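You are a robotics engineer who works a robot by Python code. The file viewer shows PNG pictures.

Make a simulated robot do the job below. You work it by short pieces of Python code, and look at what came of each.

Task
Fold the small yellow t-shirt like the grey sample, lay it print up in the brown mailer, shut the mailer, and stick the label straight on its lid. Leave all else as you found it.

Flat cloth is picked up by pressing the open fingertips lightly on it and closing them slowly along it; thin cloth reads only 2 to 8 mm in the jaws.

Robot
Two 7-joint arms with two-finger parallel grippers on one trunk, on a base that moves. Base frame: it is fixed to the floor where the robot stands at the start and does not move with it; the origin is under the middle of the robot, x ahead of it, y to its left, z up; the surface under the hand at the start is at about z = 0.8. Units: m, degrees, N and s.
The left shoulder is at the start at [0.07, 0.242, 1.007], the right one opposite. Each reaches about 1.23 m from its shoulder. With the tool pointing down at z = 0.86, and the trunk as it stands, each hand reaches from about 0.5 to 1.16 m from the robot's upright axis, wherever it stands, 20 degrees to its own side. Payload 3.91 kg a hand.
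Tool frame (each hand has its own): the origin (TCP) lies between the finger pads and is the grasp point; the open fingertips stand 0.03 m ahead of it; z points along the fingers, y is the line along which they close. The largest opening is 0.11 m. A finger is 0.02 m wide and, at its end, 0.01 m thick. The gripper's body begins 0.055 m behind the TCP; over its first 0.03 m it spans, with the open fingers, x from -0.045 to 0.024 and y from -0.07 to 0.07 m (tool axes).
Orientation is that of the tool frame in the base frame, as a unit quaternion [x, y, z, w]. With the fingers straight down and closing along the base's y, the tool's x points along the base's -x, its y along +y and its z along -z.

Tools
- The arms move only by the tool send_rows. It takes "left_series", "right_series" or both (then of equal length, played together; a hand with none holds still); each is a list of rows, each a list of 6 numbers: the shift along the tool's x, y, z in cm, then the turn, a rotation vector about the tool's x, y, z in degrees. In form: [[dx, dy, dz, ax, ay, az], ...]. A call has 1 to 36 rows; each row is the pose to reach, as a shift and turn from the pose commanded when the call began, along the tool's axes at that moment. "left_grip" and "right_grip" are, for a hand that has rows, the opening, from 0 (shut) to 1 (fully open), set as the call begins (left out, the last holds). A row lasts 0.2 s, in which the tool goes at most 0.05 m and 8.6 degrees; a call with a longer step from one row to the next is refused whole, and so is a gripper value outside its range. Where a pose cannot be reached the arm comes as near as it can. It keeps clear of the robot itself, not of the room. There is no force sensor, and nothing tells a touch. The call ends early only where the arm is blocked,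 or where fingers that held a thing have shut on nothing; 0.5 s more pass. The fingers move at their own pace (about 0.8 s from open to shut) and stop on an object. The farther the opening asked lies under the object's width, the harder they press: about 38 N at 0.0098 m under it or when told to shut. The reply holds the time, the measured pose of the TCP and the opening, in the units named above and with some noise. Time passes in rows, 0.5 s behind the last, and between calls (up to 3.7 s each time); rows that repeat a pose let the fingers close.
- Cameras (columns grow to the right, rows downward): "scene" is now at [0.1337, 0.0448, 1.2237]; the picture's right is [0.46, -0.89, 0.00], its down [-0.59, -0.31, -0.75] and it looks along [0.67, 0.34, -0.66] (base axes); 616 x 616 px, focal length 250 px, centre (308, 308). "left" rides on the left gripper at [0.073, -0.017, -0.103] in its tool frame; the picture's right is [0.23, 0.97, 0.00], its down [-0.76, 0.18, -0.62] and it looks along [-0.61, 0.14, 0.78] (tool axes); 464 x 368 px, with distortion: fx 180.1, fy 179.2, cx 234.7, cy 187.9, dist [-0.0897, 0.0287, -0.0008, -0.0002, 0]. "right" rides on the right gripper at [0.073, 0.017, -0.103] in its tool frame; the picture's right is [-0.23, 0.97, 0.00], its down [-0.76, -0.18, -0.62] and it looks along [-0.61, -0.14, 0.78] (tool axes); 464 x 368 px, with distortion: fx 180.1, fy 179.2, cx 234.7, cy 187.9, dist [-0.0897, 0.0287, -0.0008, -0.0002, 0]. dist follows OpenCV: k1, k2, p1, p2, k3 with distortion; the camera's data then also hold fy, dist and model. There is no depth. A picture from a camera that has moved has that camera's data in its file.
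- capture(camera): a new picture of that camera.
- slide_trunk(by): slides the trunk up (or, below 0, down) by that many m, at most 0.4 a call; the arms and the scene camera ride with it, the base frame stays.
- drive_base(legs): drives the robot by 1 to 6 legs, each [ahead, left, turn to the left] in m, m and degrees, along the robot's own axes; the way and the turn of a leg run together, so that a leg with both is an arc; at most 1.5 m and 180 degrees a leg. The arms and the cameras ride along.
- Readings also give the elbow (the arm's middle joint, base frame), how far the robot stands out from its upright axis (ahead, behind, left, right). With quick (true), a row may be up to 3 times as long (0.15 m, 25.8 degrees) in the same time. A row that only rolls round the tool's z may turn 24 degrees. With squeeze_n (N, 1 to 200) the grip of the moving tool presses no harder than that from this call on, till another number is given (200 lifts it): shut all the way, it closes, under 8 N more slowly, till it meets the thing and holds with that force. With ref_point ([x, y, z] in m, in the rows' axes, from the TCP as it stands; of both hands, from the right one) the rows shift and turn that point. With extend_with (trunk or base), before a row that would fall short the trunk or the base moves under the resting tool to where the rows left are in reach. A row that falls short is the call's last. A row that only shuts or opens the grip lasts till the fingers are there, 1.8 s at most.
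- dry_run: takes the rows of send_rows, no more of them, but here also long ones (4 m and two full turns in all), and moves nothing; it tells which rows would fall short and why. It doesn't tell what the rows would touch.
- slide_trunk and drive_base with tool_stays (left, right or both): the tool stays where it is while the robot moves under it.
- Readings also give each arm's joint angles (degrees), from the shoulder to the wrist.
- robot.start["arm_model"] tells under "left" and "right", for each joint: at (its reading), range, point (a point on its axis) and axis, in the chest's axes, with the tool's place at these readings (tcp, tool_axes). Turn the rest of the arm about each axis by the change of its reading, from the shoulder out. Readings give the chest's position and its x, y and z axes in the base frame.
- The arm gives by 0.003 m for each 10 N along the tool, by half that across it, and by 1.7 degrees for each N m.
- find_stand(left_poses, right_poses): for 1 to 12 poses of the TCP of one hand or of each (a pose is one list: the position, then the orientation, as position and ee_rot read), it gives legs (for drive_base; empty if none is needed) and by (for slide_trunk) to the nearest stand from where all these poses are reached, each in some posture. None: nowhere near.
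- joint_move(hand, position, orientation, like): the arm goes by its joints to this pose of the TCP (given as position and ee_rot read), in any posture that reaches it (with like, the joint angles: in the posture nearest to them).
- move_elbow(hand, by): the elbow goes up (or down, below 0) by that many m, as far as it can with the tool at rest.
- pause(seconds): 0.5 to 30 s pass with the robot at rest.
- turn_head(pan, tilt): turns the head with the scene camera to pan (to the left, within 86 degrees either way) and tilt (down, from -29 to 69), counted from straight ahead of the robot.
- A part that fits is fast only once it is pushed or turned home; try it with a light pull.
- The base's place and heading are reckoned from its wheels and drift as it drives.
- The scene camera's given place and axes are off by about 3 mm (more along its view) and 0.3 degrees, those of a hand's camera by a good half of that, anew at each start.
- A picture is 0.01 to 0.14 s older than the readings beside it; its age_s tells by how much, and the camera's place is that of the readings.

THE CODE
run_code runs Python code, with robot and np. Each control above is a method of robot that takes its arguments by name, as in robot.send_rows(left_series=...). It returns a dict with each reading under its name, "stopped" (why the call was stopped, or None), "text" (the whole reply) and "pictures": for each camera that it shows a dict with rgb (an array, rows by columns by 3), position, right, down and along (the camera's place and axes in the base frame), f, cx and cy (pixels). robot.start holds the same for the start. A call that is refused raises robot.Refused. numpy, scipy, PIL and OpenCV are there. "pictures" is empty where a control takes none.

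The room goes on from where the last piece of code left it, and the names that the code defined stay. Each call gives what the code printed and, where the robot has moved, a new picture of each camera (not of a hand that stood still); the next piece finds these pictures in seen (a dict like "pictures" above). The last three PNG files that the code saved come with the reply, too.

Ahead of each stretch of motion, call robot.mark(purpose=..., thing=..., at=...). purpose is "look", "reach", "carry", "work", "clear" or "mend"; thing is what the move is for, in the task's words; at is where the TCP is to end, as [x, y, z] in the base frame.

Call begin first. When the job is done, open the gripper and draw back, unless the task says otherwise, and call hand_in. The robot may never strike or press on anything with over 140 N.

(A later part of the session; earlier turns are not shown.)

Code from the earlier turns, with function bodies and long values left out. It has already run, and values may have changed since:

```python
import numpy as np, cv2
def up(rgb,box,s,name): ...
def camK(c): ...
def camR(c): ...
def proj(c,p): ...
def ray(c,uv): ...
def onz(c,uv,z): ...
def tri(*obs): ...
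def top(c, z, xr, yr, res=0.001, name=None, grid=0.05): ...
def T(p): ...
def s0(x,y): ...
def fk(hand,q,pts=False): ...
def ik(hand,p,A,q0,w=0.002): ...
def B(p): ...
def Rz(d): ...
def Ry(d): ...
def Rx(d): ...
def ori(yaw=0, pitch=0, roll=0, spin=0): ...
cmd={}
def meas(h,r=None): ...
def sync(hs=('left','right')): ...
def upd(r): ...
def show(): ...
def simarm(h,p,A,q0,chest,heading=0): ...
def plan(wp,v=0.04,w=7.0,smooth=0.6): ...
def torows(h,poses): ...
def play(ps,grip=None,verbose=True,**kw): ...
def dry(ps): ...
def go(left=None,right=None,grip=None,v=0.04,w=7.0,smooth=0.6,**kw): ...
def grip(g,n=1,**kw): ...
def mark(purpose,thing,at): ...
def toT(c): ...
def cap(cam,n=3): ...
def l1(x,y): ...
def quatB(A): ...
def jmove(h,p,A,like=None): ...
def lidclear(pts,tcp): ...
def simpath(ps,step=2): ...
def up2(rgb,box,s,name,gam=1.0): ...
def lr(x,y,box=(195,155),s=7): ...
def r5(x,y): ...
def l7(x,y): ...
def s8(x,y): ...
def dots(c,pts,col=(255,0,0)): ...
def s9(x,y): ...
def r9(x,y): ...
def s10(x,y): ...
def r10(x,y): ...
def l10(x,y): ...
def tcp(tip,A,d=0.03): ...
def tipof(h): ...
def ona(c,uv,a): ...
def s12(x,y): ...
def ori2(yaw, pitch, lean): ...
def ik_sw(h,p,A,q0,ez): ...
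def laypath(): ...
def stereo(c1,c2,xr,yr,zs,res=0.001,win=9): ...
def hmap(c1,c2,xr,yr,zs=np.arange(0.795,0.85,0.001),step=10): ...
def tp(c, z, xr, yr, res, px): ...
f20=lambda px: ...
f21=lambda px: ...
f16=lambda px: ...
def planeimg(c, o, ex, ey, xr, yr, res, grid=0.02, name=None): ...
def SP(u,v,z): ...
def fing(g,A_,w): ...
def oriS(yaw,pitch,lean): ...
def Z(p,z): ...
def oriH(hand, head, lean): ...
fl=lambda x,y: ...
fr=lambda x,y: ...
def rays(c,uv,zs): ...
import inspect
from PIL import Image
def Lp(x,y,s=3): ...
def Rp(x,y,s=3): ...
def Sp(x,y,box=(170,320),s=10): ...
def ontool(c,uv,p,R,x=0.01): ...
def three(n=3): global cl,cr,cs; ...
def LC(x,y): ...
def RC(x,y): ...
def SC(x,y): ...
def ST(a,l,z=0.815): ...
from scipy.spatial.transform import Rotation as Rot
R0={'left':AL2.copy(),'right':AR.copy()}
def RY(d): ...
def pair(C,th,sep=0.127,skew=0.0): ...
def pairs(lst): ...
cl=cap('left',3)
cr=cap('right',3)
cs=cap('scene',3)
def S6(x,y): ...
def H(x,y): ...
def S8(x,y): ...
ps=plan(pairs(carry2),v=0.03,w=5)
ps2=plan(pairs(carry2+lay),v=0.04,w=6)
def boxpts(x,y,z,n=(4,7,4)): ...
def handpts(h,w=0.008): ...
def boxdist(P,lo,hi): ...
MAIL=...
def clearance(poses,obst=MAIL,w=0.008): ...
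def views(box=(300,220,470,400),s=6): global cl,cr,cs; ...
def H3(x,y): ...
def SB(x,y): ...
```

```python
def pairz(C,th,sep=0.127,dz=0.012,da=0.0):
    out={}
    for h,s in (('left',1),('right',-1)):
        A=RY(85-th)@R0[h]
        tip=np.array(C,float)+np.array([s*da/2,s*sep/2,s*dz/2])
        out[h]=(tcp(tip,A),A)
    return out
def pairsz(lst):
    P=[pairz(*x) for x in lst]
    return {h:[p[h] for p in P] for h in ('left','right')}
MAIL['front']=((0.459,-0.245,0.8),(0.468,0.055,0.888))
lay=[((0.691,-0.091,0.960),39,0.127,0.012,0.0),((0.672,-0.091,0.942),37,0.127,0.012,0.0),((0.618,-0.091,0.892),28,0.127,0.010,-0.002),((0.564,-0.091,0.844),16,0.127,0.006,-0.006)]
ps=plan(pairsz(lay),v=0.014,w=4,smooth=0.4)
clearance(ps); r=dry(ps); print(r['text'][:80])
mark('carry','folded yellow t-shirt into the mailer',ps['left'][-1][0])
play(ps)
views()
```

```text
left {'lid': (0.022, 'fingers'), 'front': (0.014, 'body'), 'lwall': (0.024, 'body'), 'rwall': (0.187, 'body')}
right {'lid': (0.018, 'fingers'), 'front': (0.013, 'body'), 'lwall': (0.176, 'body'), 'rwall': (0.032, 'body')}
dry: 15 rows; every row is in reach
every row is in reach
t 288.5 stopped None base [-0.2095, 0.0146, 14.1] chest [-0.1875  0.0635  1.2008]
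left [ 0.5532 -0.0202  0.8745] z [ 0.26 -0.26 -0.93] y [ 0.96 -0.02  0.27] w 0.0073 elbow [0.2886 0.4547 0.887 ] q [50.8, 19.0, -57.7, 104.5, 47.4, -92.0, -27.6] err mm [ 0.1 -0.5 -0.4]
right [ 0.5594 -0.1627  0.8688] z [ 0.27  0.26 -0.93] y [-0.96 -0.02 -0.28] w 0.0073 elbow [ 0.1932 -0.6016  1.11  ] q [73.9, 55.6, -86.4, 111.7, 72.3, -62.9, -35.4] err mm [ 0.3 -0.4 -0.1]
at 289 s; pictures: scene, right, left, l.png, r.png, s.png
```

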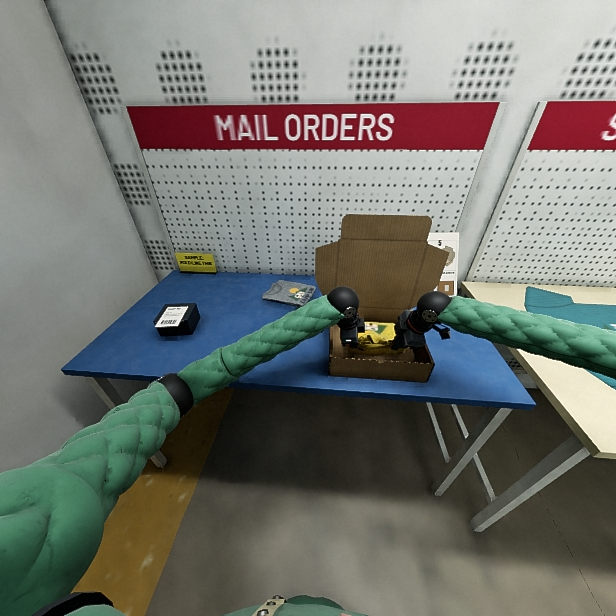

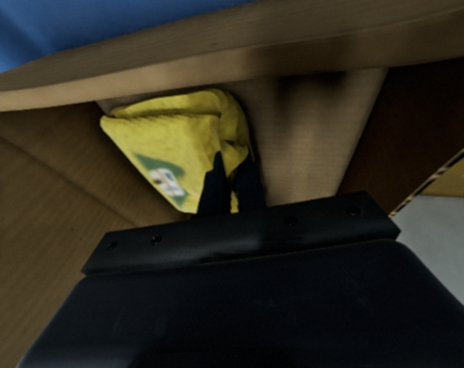

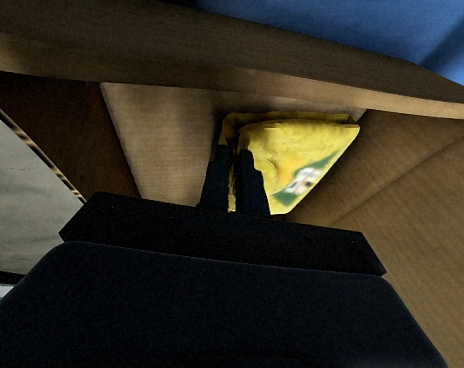

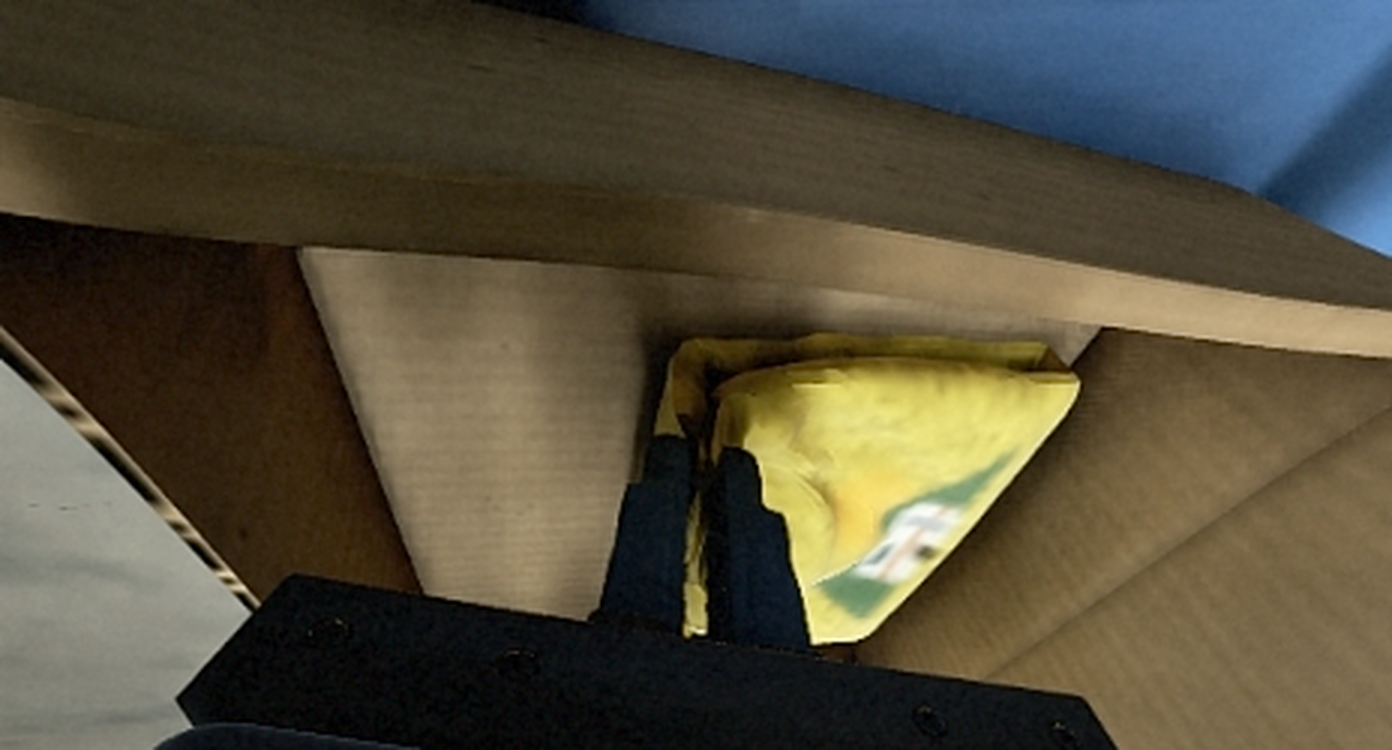

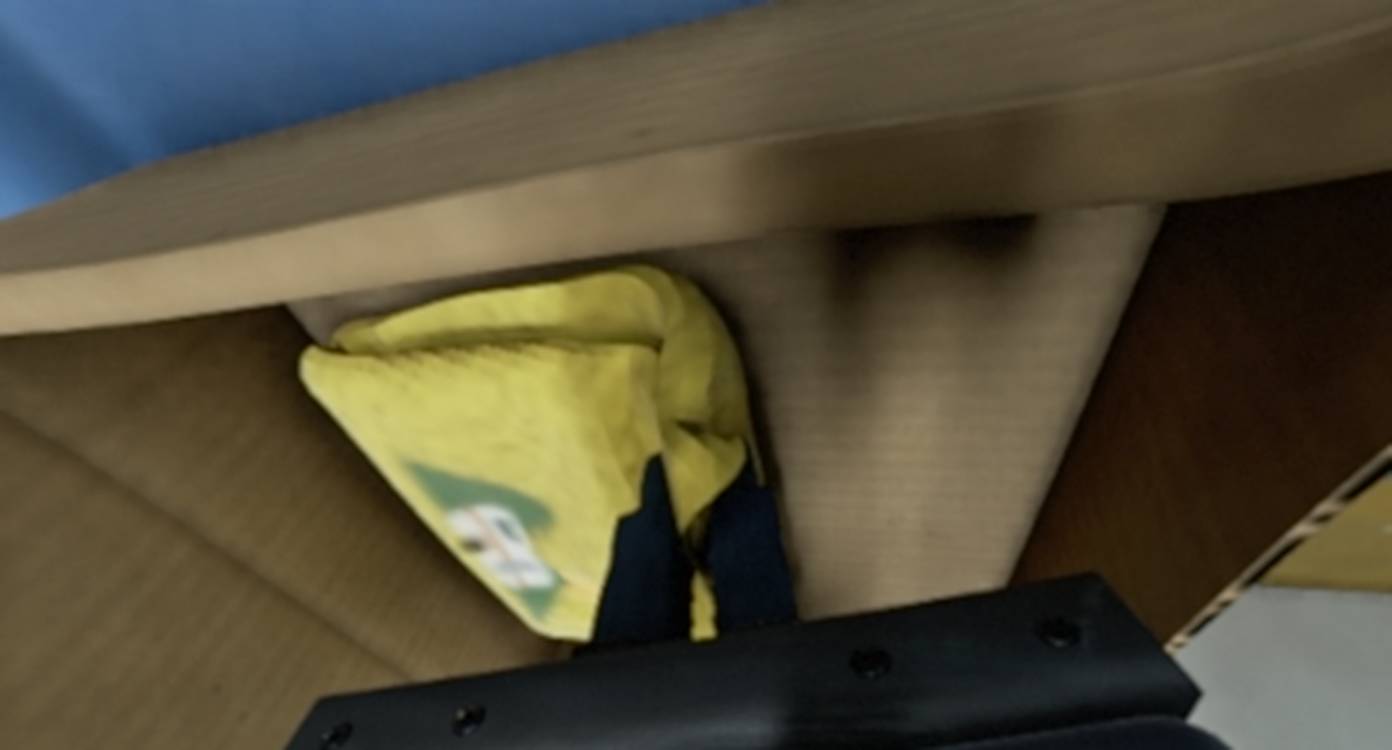

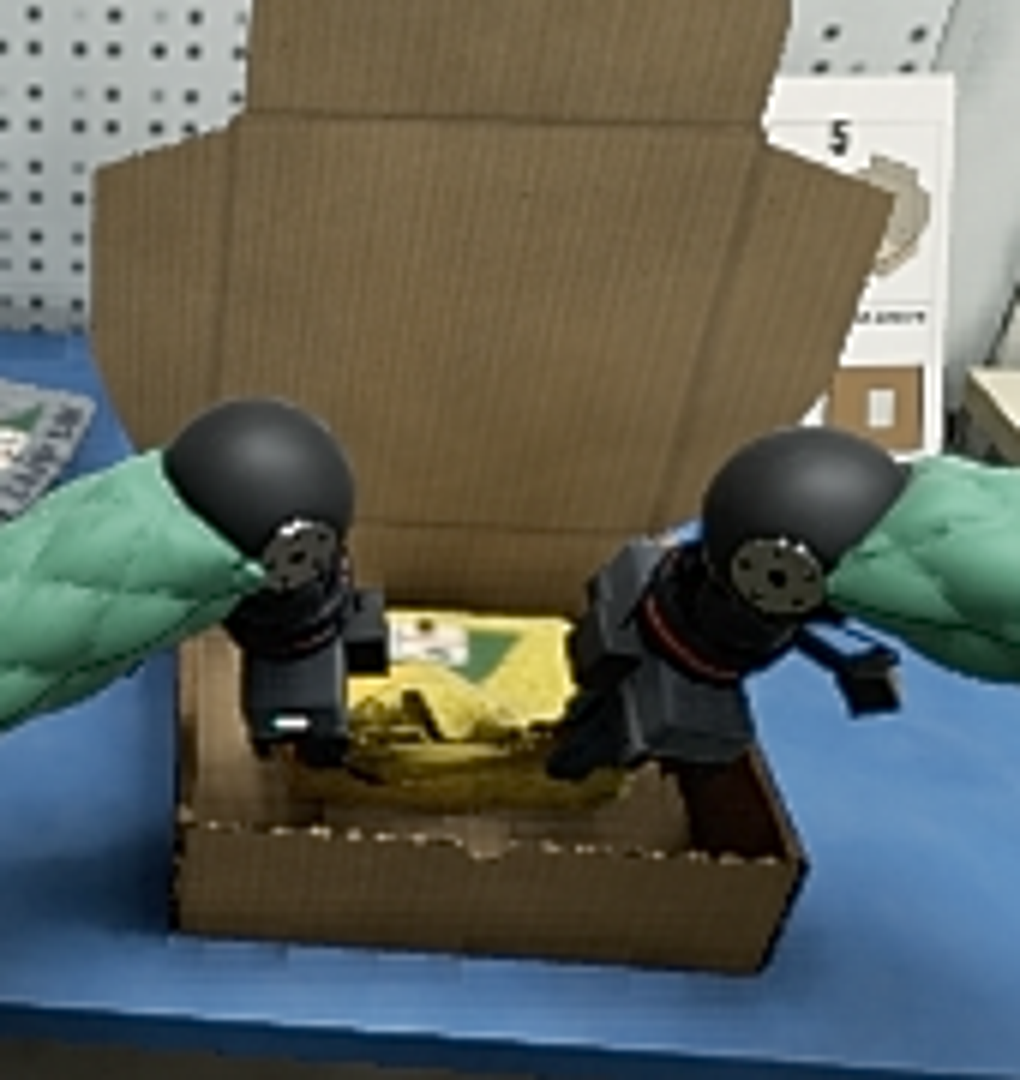

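```python
print('fold L top',tri((cl,H3(1078,380)),(cr,H3(540,635))))
print('fold R top',tri((cr,H3(303,352)),(cl,H3(865,640))), tri((cr,H3(303,352)),(cs,SB(565,620))))
print('lower L',onz(cl,H3(1045,343),0.808),onz(cl,H3(690,342),0.808))
print('lower R',onz(cr,H3(335,335),0.808),onz(cr,H3(650,268),0.81))
print('mountain base L/R',tri((cl,H3(1015,455)),(cr,H3(535,612))),tri((cr,H3(405,460)),(cs,SB(517,632))))
```

```text
fold L top (array([ 0.70208516, -0.00576141,  0.82565475]), [0.003171827593975349, 0.0031718275939756372])
fold R top (array([ 0.70034435, -0.19487421,  0.82691645]), [0.0019419699192416708, 0.001941969919241421]) (array([ 0.72094624, -0.18908835,  0.81810896]), [0.006023167923690323, 0.006023167923690399])
lower L [ 0.69172102 -0.00137706  0.808     ] [ 0.56040711 -0.01143138  0.808     ]
lower R [ 0.70356439 -0.19029032  0.808     ] [ 0.57935197 -0.19966454  0.81      ]
mountain base L/R (array([ 0.69080105, -0.03653961,  0.82938824]), [0.00030183388855925156, 0.00030183388855949556]) (array([ 0.6891785 , -0.15157746,  0.83408619]), [0.0040678594464275165, 0.0040678594464278114])
at 289 s; pictures: none, as the robot has not moved
```

```python
cs=cap('scene',8)
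top(cs,0.825,(0.45,0.77),(-0.26,0.06),0.0004,'s.png',0.02)
top(cl,0.825,(0.45,0.77),(-0.26,0.06),0.0004,'l.png',0.02)
```

```text
at 289 s; pictures: s.png, l.png
```

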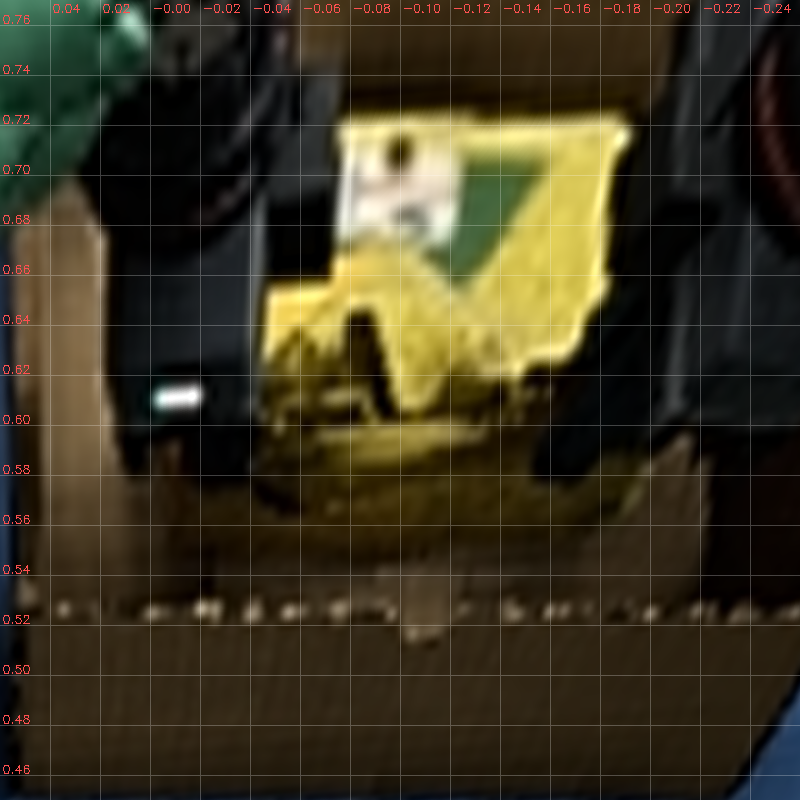

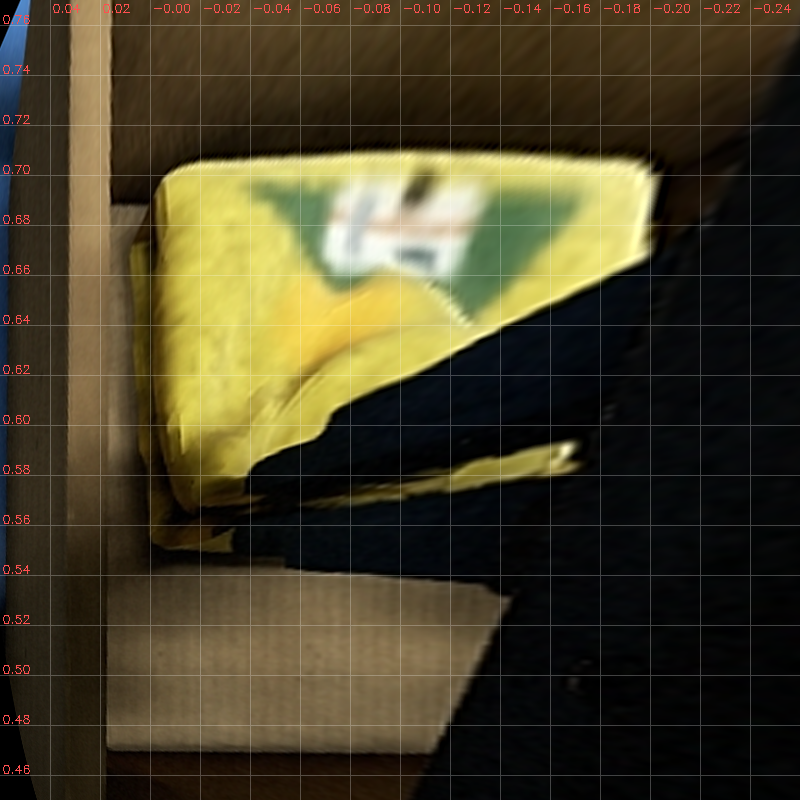

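```python
rel=[((0.560,-0.091,0.846),16,0.127,0.004,-0.004),((0.553,-0.091,0.858),15,0.127,0.002,-0.002),((0.535,-0.091,0.882),12,0.129,0.0,0.0),((0.53,-0.091,0.905),8,0.135,0.0,0.0)]
mark('clear','t-shirt in the mailer',pairz(*rel[-1])['left'][0])
P=pairsz(rel)
ps=plan({h:P[h][:1] for h in P},v=0.0012,w=4); clearance(ps,w=0.024)
play(ps,grip={'left':0.22,'right':0.22},verbose=False)
ps=plan({h:P[h][1:] for h in P},v=0.011,w=4); clearance(ps,w=0.024)
play(ps)
views()
```

```text
left {'lid': (0.114, 'body'), 'front': (0.014, 'body'), 'lwall': (0.024, 'body'), 'rwall': (0.187, 'body')}
right {'lid': (0.108, 'body'), 'front': (0.012, 'body'), 'lwall': (0.176, 'body'), 'rwall': (0.032, 'body')}
left {'lid': (0.118, 'body'), 'front': (0.016, 'body'), 'lwall': (0.026, 'body'), 'rwall': (0.187, 'body')}
right {'lid': (0.114, 'body'), 'front': (0.013, 'body'), 'lwall': (0.177, 'body'), 'rwall': (0.033, 'body')}
t 293.1 stopped None base [-0.2095, 0.0146, 14.0] chest [-0.1872  0.0635  1.2018]
left [ 0.5259 -0.0162  0.9332] z [ 0.13 -0.26 -0.96] y [ 0.99 -0.02  0.14] w 0.0241 elbow [0.3029 0.446  0.906 ] q [53.1, 17.9, -54.2, 106.7, 56.5, -100.9, -23.7] err mm [-0.2 -0.4 -0.5]
right [ 0.526  -0.1665  0.9337] z [ 0.13  0.26 -0.96] y [-0.99 -0.02 -0.14] w 0.0241 elbow [ 0.1876 -0.6116  1.14  ] q [78.1, 57.3, -84.3, 114.6, 83.7, -71.8, -35.7] err mm [-0.  -0.3 -0. ]
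at 293 s; pictures: scene, right, left, l.png, r.png, s.png
```

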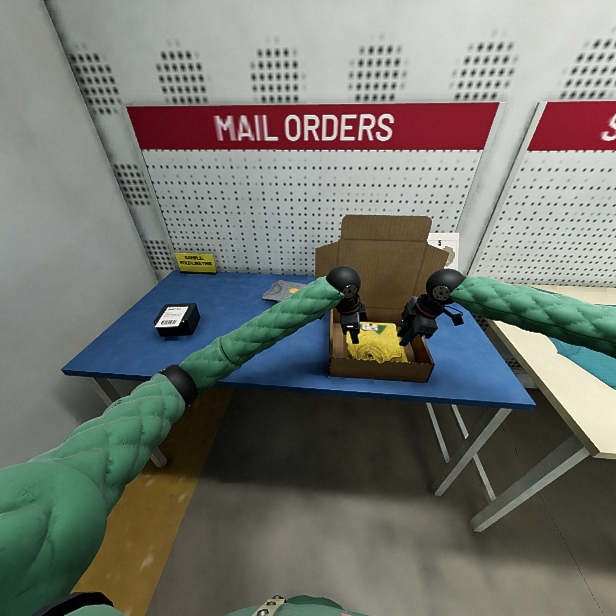

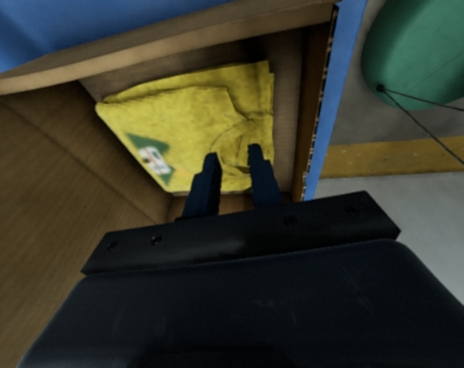

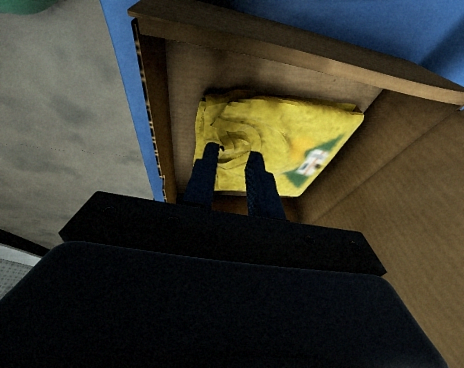

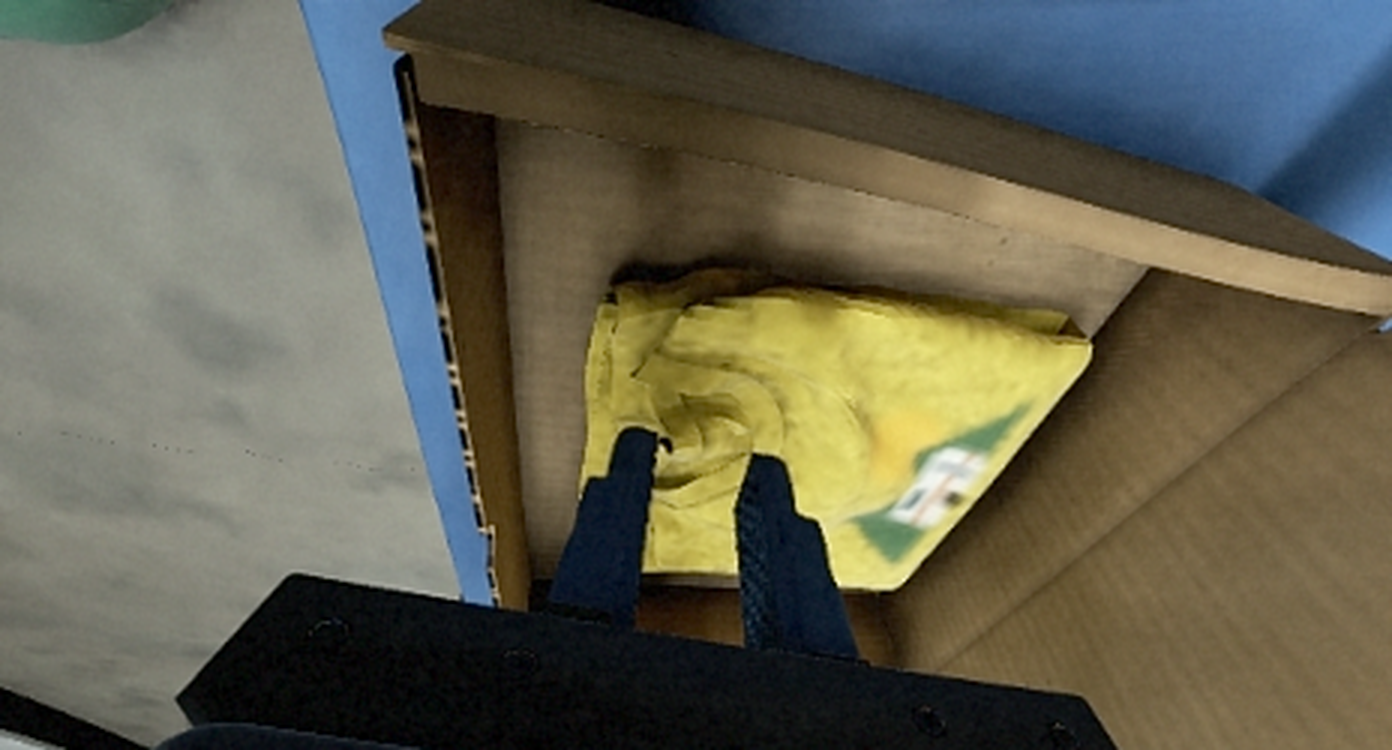

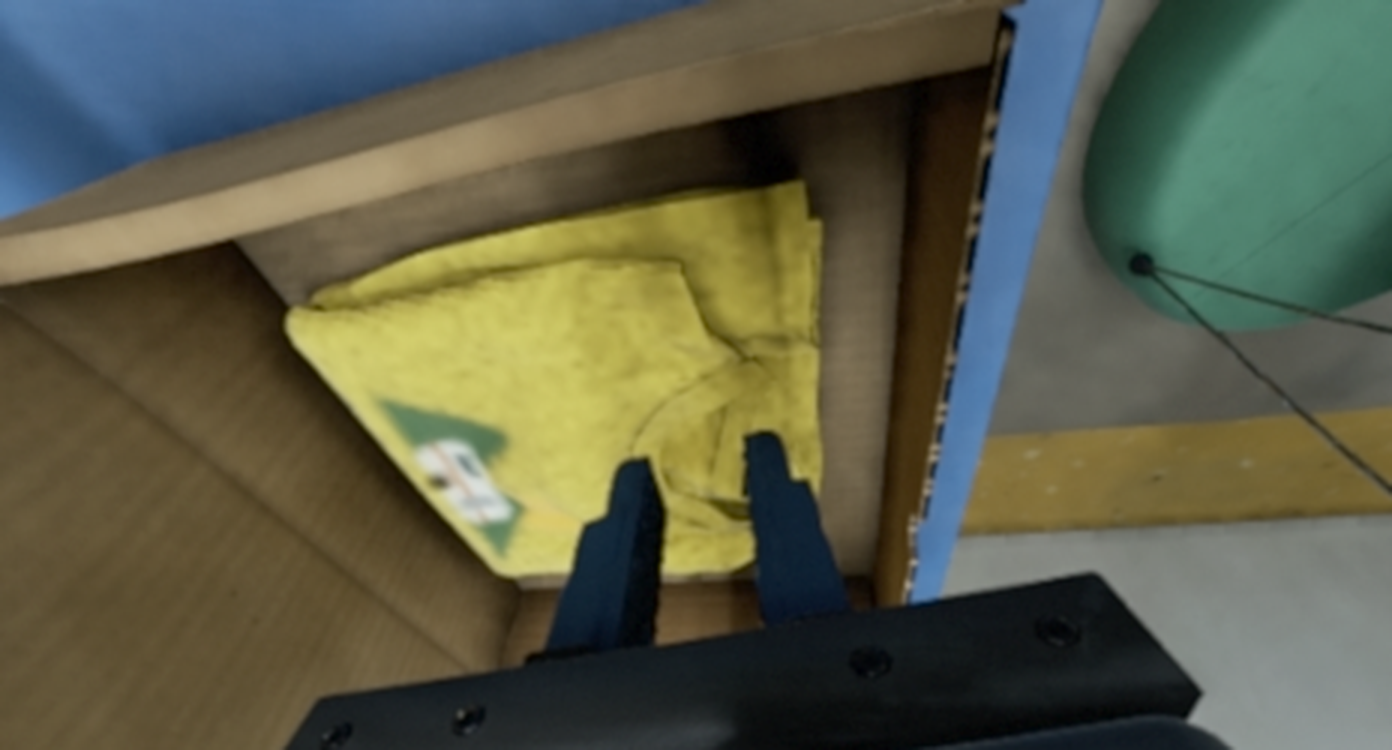

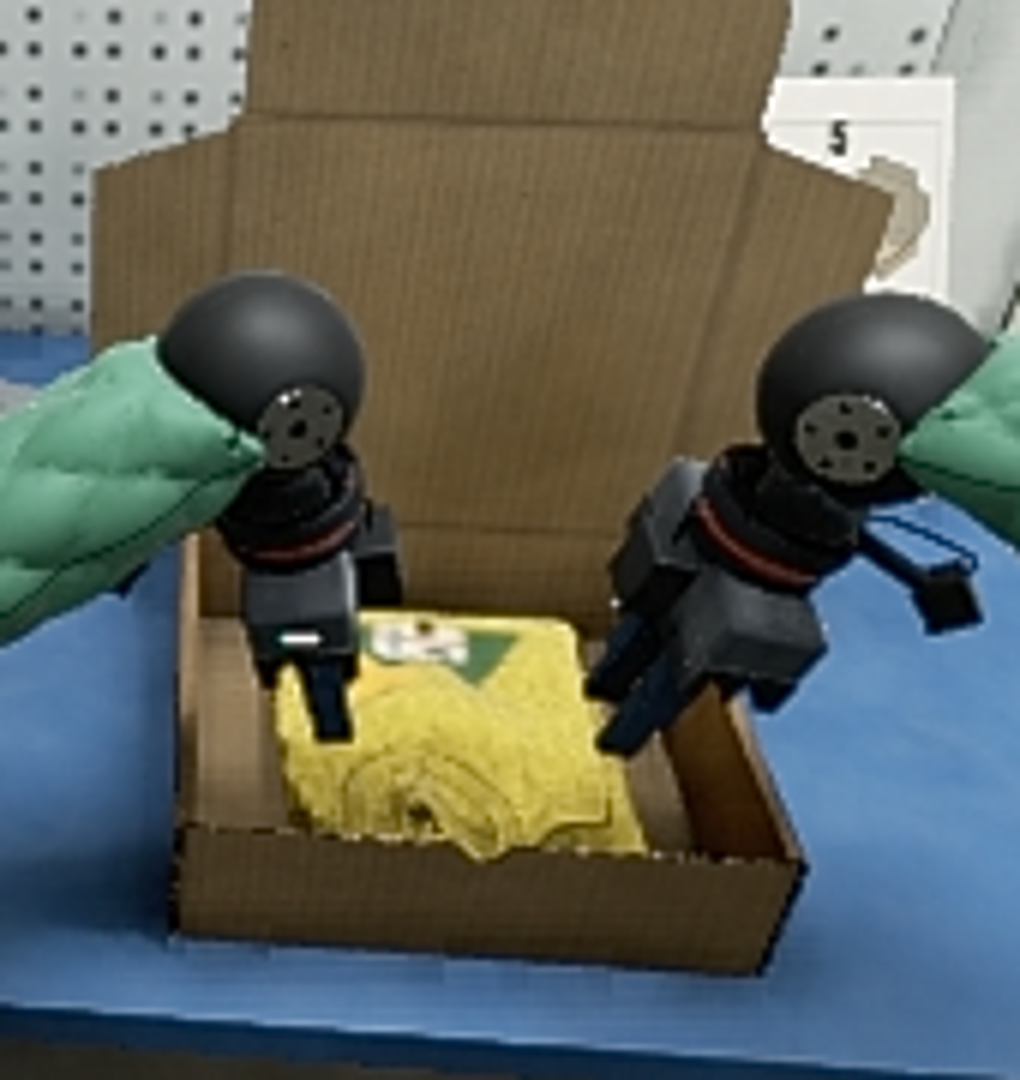

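```python
cl=cap('left',8); cr=cap('right',8); cs=cap('scene',6)
top(cl,0.818,(0.45,0.77),(-0.26,0.06),0.0004,'l.png',0.02)
top(cr,0.818,(0.45,0.77),(-0.26,0.06),0.0004,'r.png',0.02)
top(cs,0.818,(0.45,0.77),(-0.26,0.06),0.0004,'s.png',0.02)
print('R shoulder',tri((cr,H3(680,263)),(cs,SB(610,820))))
print('neck side R',tri((cr,H3(745,358)),(cs,SB(505,850))))
print('L neck side',tri((cl,H3(635,377)),(cs,SB(348,828))))
```

```text
R shoulder (array([ 0.54243865, -0.18142527,  0.82762793]), [0.003608730926359741, 0.003608730926359641])
neck side R (array([ 0.52997212, -0.12790712,  0.80986639]), [0.0058061004177290985, 0.005806100417729004])
L neck side (array([ 0.51049299, -0.03480644,  0.84669737]), [0.00024005467360448273, 0.00024005467360465823])
at 293 s; pictures: l.png, r.png, s.png
```

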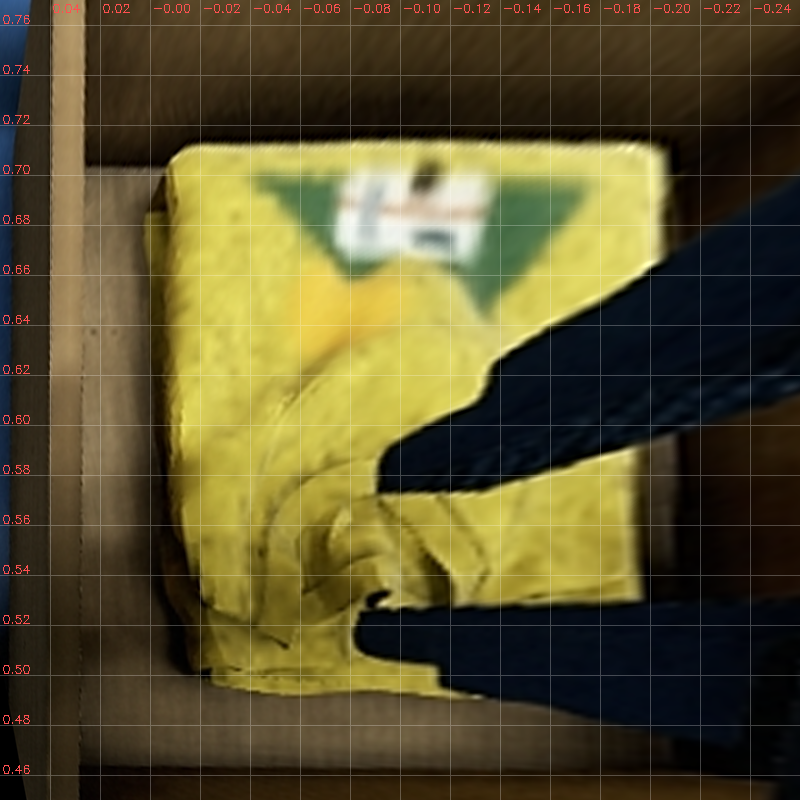

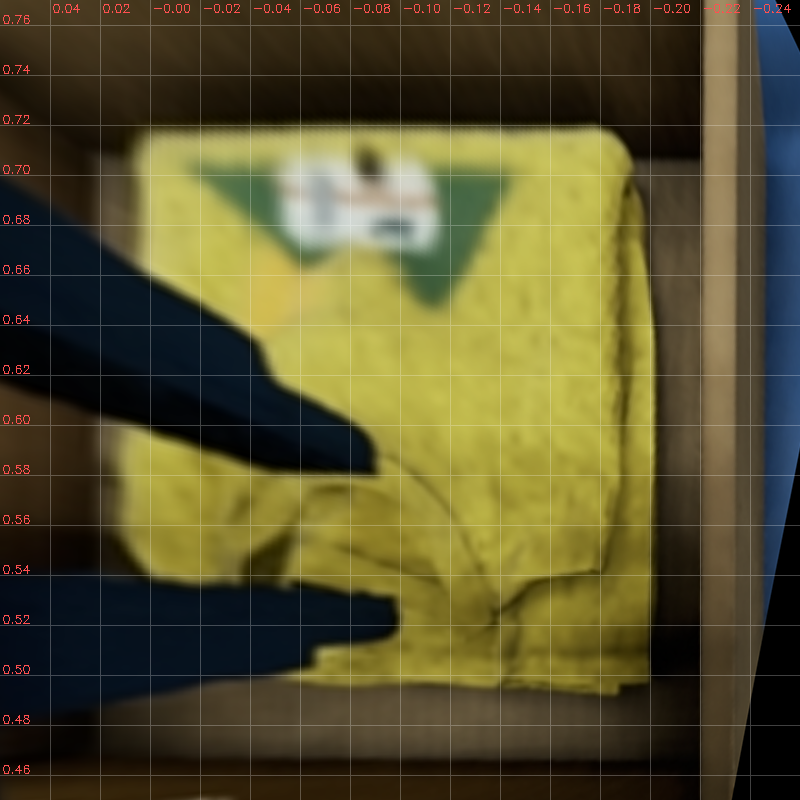

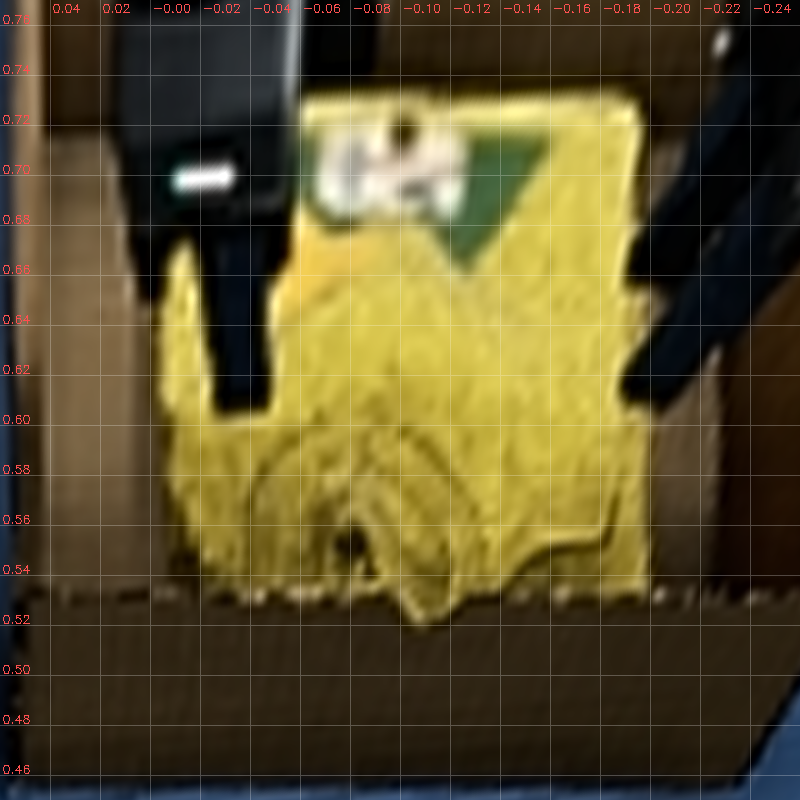

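```python
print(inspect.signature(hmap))
def stack(c,zs,xr,yr,res=0.0005):
    ims=[]
    for z in zs:
        im=top(c,z,xr,yr,res,None,0.02); ims.append(np.array(im))
    return ims
try:
    zs=(0.812,0.822,0.832,0.842)
    rows=[]
    for c in (cl,cr):
        ims=[]
        for z in zs:
            top(c,z,(0.48,0.64),(-0.13,0.03),0.0005,'tmp.png',0.02); ims.append(np.array(Image.open('tmp.png'))[:,:,:3])
        rows.append(np.hstack(ims))
    Image.fromarray(np.vstack(rows)).save('l.png')
except Exception as e: print(e)
g=lambda x:(255*(x/255.)**0.75).clip(0,255).astype(np.uint8)
Image.fromarray(g(cl['rgb'][70:200,180:320])).resize((140*8,130*8),Image.BICUBIC).save('s.png')
Image.fromarray(g(cr['rgb'][50:200,160:300])).resize((140*7,150*7),Image.BICUBIC).save('r.png')
```

```text
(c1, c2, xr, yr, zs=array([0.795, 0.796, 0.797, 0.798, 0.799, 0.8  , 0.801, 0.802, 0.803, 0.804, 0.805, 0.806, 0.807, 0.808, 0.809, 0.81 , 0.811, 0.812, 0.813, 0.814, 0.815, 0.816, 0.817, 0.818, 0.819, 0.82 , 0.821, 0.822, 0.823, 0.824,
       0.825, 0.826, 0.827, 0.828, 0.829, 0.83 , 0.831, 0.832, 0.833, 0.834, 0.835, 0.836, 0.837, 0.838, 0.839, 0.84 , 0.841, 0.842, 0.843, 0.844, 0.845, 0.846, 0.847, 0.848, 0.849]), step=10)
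at 293 s; pictures: l.png, s.png, r.png
```

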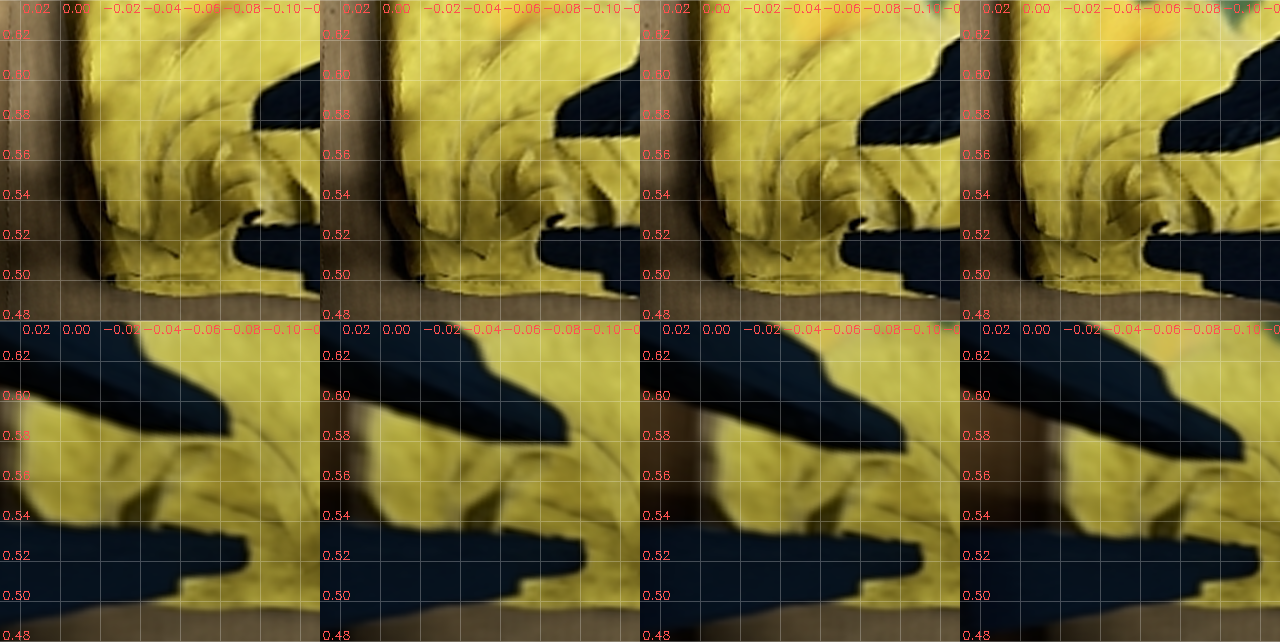

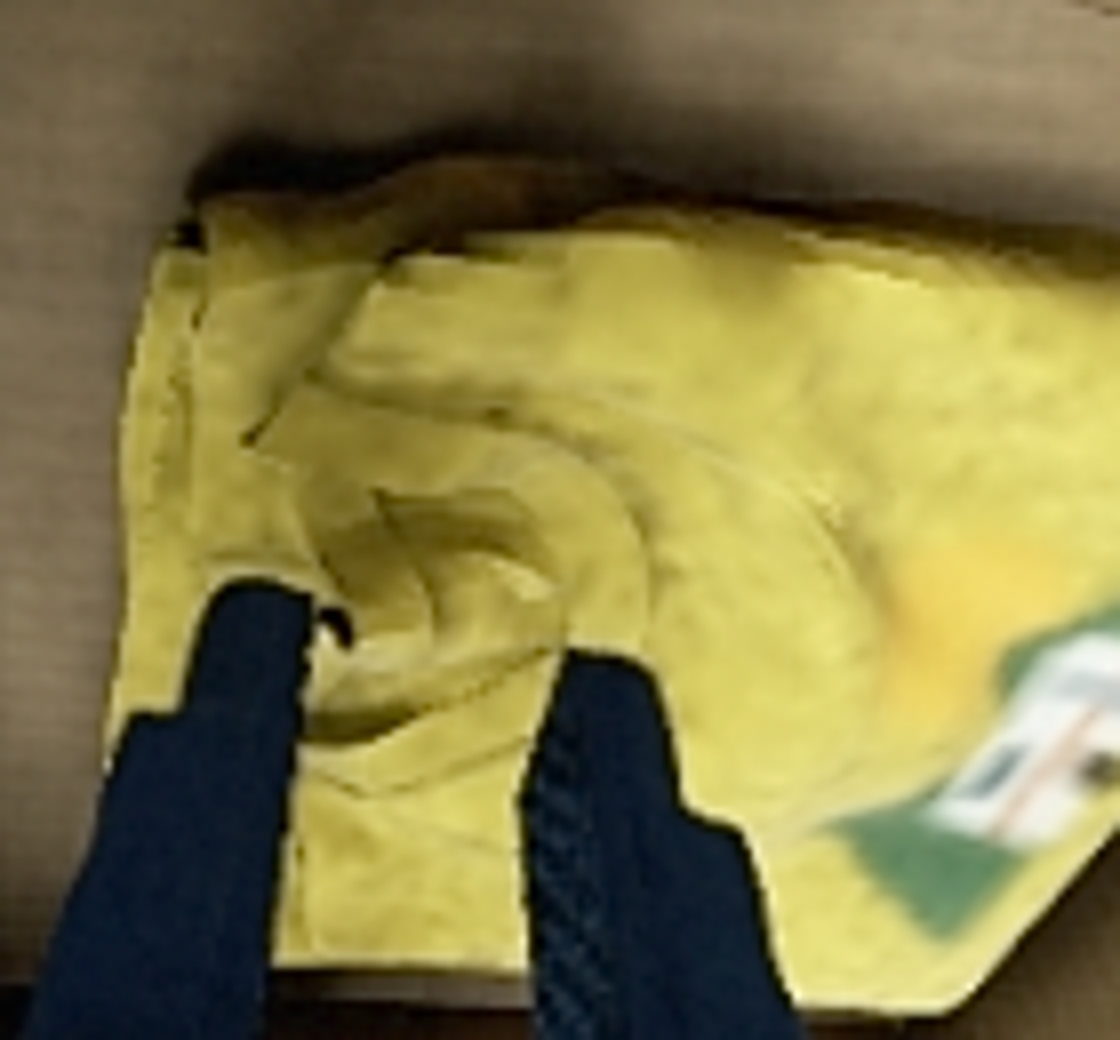

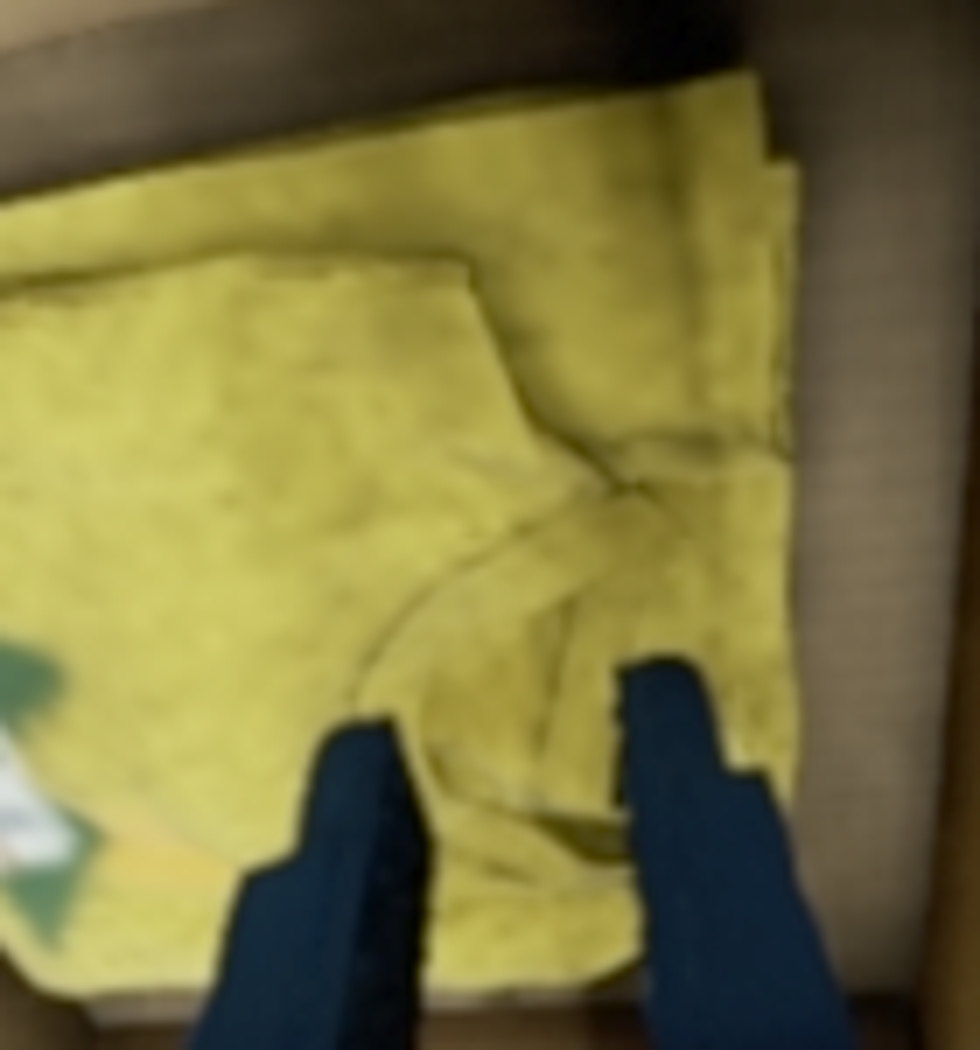

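```python
def Rv(h,lean,tilt=5):
    s=1 if h=='left' else -1
    A0=oriH(h,0,0)
    return RY(-lean)@Rot.from_euler('x',-s*tilt,degrees=True).as_matrix()@A0
print(Rv('left',10)[:,2].round(2),Rv('left',10)[:,0].round(2),Rv('right',10)[:,2].round(2),cmd['left'][1][:,0].round(2))
def PP(h,tip,lean=0,tilt=5):
    A=Rv(h,lean,tilt); return (tcp(np.array(tip,float),A),A)
wp={'left':[PP('left',(0.533,-0.020,0.86),2,6),PP('left',(0.534,-0.019,0.845),0,4)],
    'right':[PP('right',(0.547,-0.168,0.86),2,6),PP('right',(0.5495,-0.169,0.845),0,4)]}
ps=plan(wp,v=0.02,w=4)
wp2={'left':wp['left']+[PP('left',(0.534,-0.019,0.818),0,4)],'right':wp['right']+[PP('right',(0.5495,-0.169,0.814),0,4)]}
ps2=plan(wp2,v=0.02,w=4); clearance(ps2,w=0.035); r=dry(ps2); print(r['text'][:100]); simpath(ps2)
```

```text
[ 0.17 -0.09 -0.98] [ 0.02  1.   -0.09] [ 0.17  0.09 -0.98] [ 0.06  0.97 -0.25]
left {'lid': (0.118, 'body'), 'front': (0.013, 'body'), 'lwall': (0.032, 'body'), 'rwall': (0.175, 'body')}
right {'lid': (0.102, 'body'), 'front': (0.015, 'body'), 'lwall': (0.171, 'body'), 'rwall': (0.034, 'body')}
dry: 7 rows; every row is in reach
every row is in reach
left q [  52.   16.  -60.   97.   56. -105.  -24.] elbow [0.31 0.42 0.9 ] lid clear -0.05 ik err 0.0 lmax 0.44
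right q [ 76.  50. -90. 105.  81. -79. -35.] elbow [ 0.24 -0.57  1.11] lid clear -0.05 ik err 0.0 lmax 0
at 293 s; pictures: scene
```

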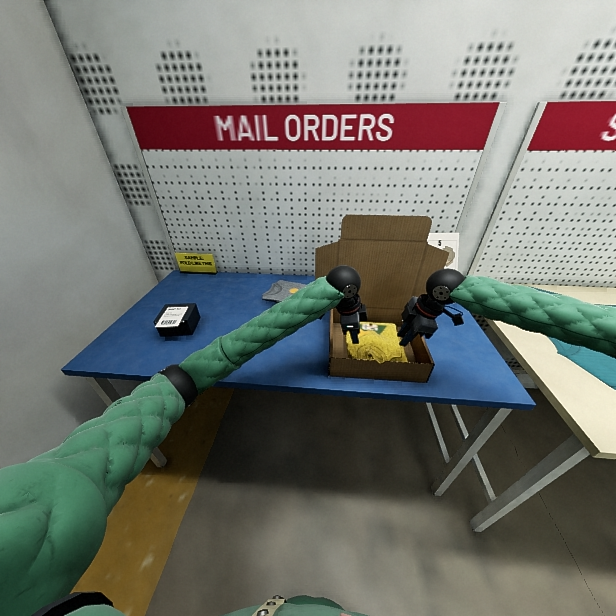

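```python
cl_hi,cr_hi=cl,cr
mark('mend','t-shirt shoulders (top half lies 4 cm short)',wp2['left'][-1][0])
play(ps,grip={'left':0.33,'right':0.31})
def zooms(n=6):
    global cl,cr
    cl=cap('left',n); cr=cap('right',n)
    g=lambda x:(255*(x/255.)**0.7).clip(0,255).astype(np.uint8)
    Image.fromarray(g(cl['rgb'][80:220,160:320])).resize((160*7,140*7),Image.BICUBIC).save('l.png')
    Image.fromarray(g(cr['rgb'][80:220,144:304])).resize((160*7,140*7),Image.BICUBIC).save('r.png')
def ZL(x,y): return (160+(x+.5)/7-.5,80+(y+.5)/7-.5)
def ZR(x,y): return (144+(x+.5)/7-.5,80+(y+.5)/7-.5)
zooms()
```

```text
t 294.7 stopped None base [-0.2095, 0.0145, 14.1] chest [-0.1866  0.0636  1.2018]
left [ 0.5339 -0.0169  0.8755] z [ 0.   -0.07 -1.  ] y [1. 0. 0.] w 0.0363 elbow [0.3368 0.4499 0.964 ] q [61.3, 18.8, -68.2, 98.9, 65.0, -100.5, -18.2] err mm [-0.1  0.   0.6]
right [ 0.5491 -0.1708  0.8752] z [-0.    0.07 -1.  ] y [-1. -0.  0.] w 0.034 elbow [ 0.2322 -0.5732  1.128 ] q [78.2, 51.0, -88.9, 106.9, 82.4, -81.0, -34.1] err mm [-0.4  0.3  0.3]
at 295 s; pictures: scene, right, left, l.png, r.png
```

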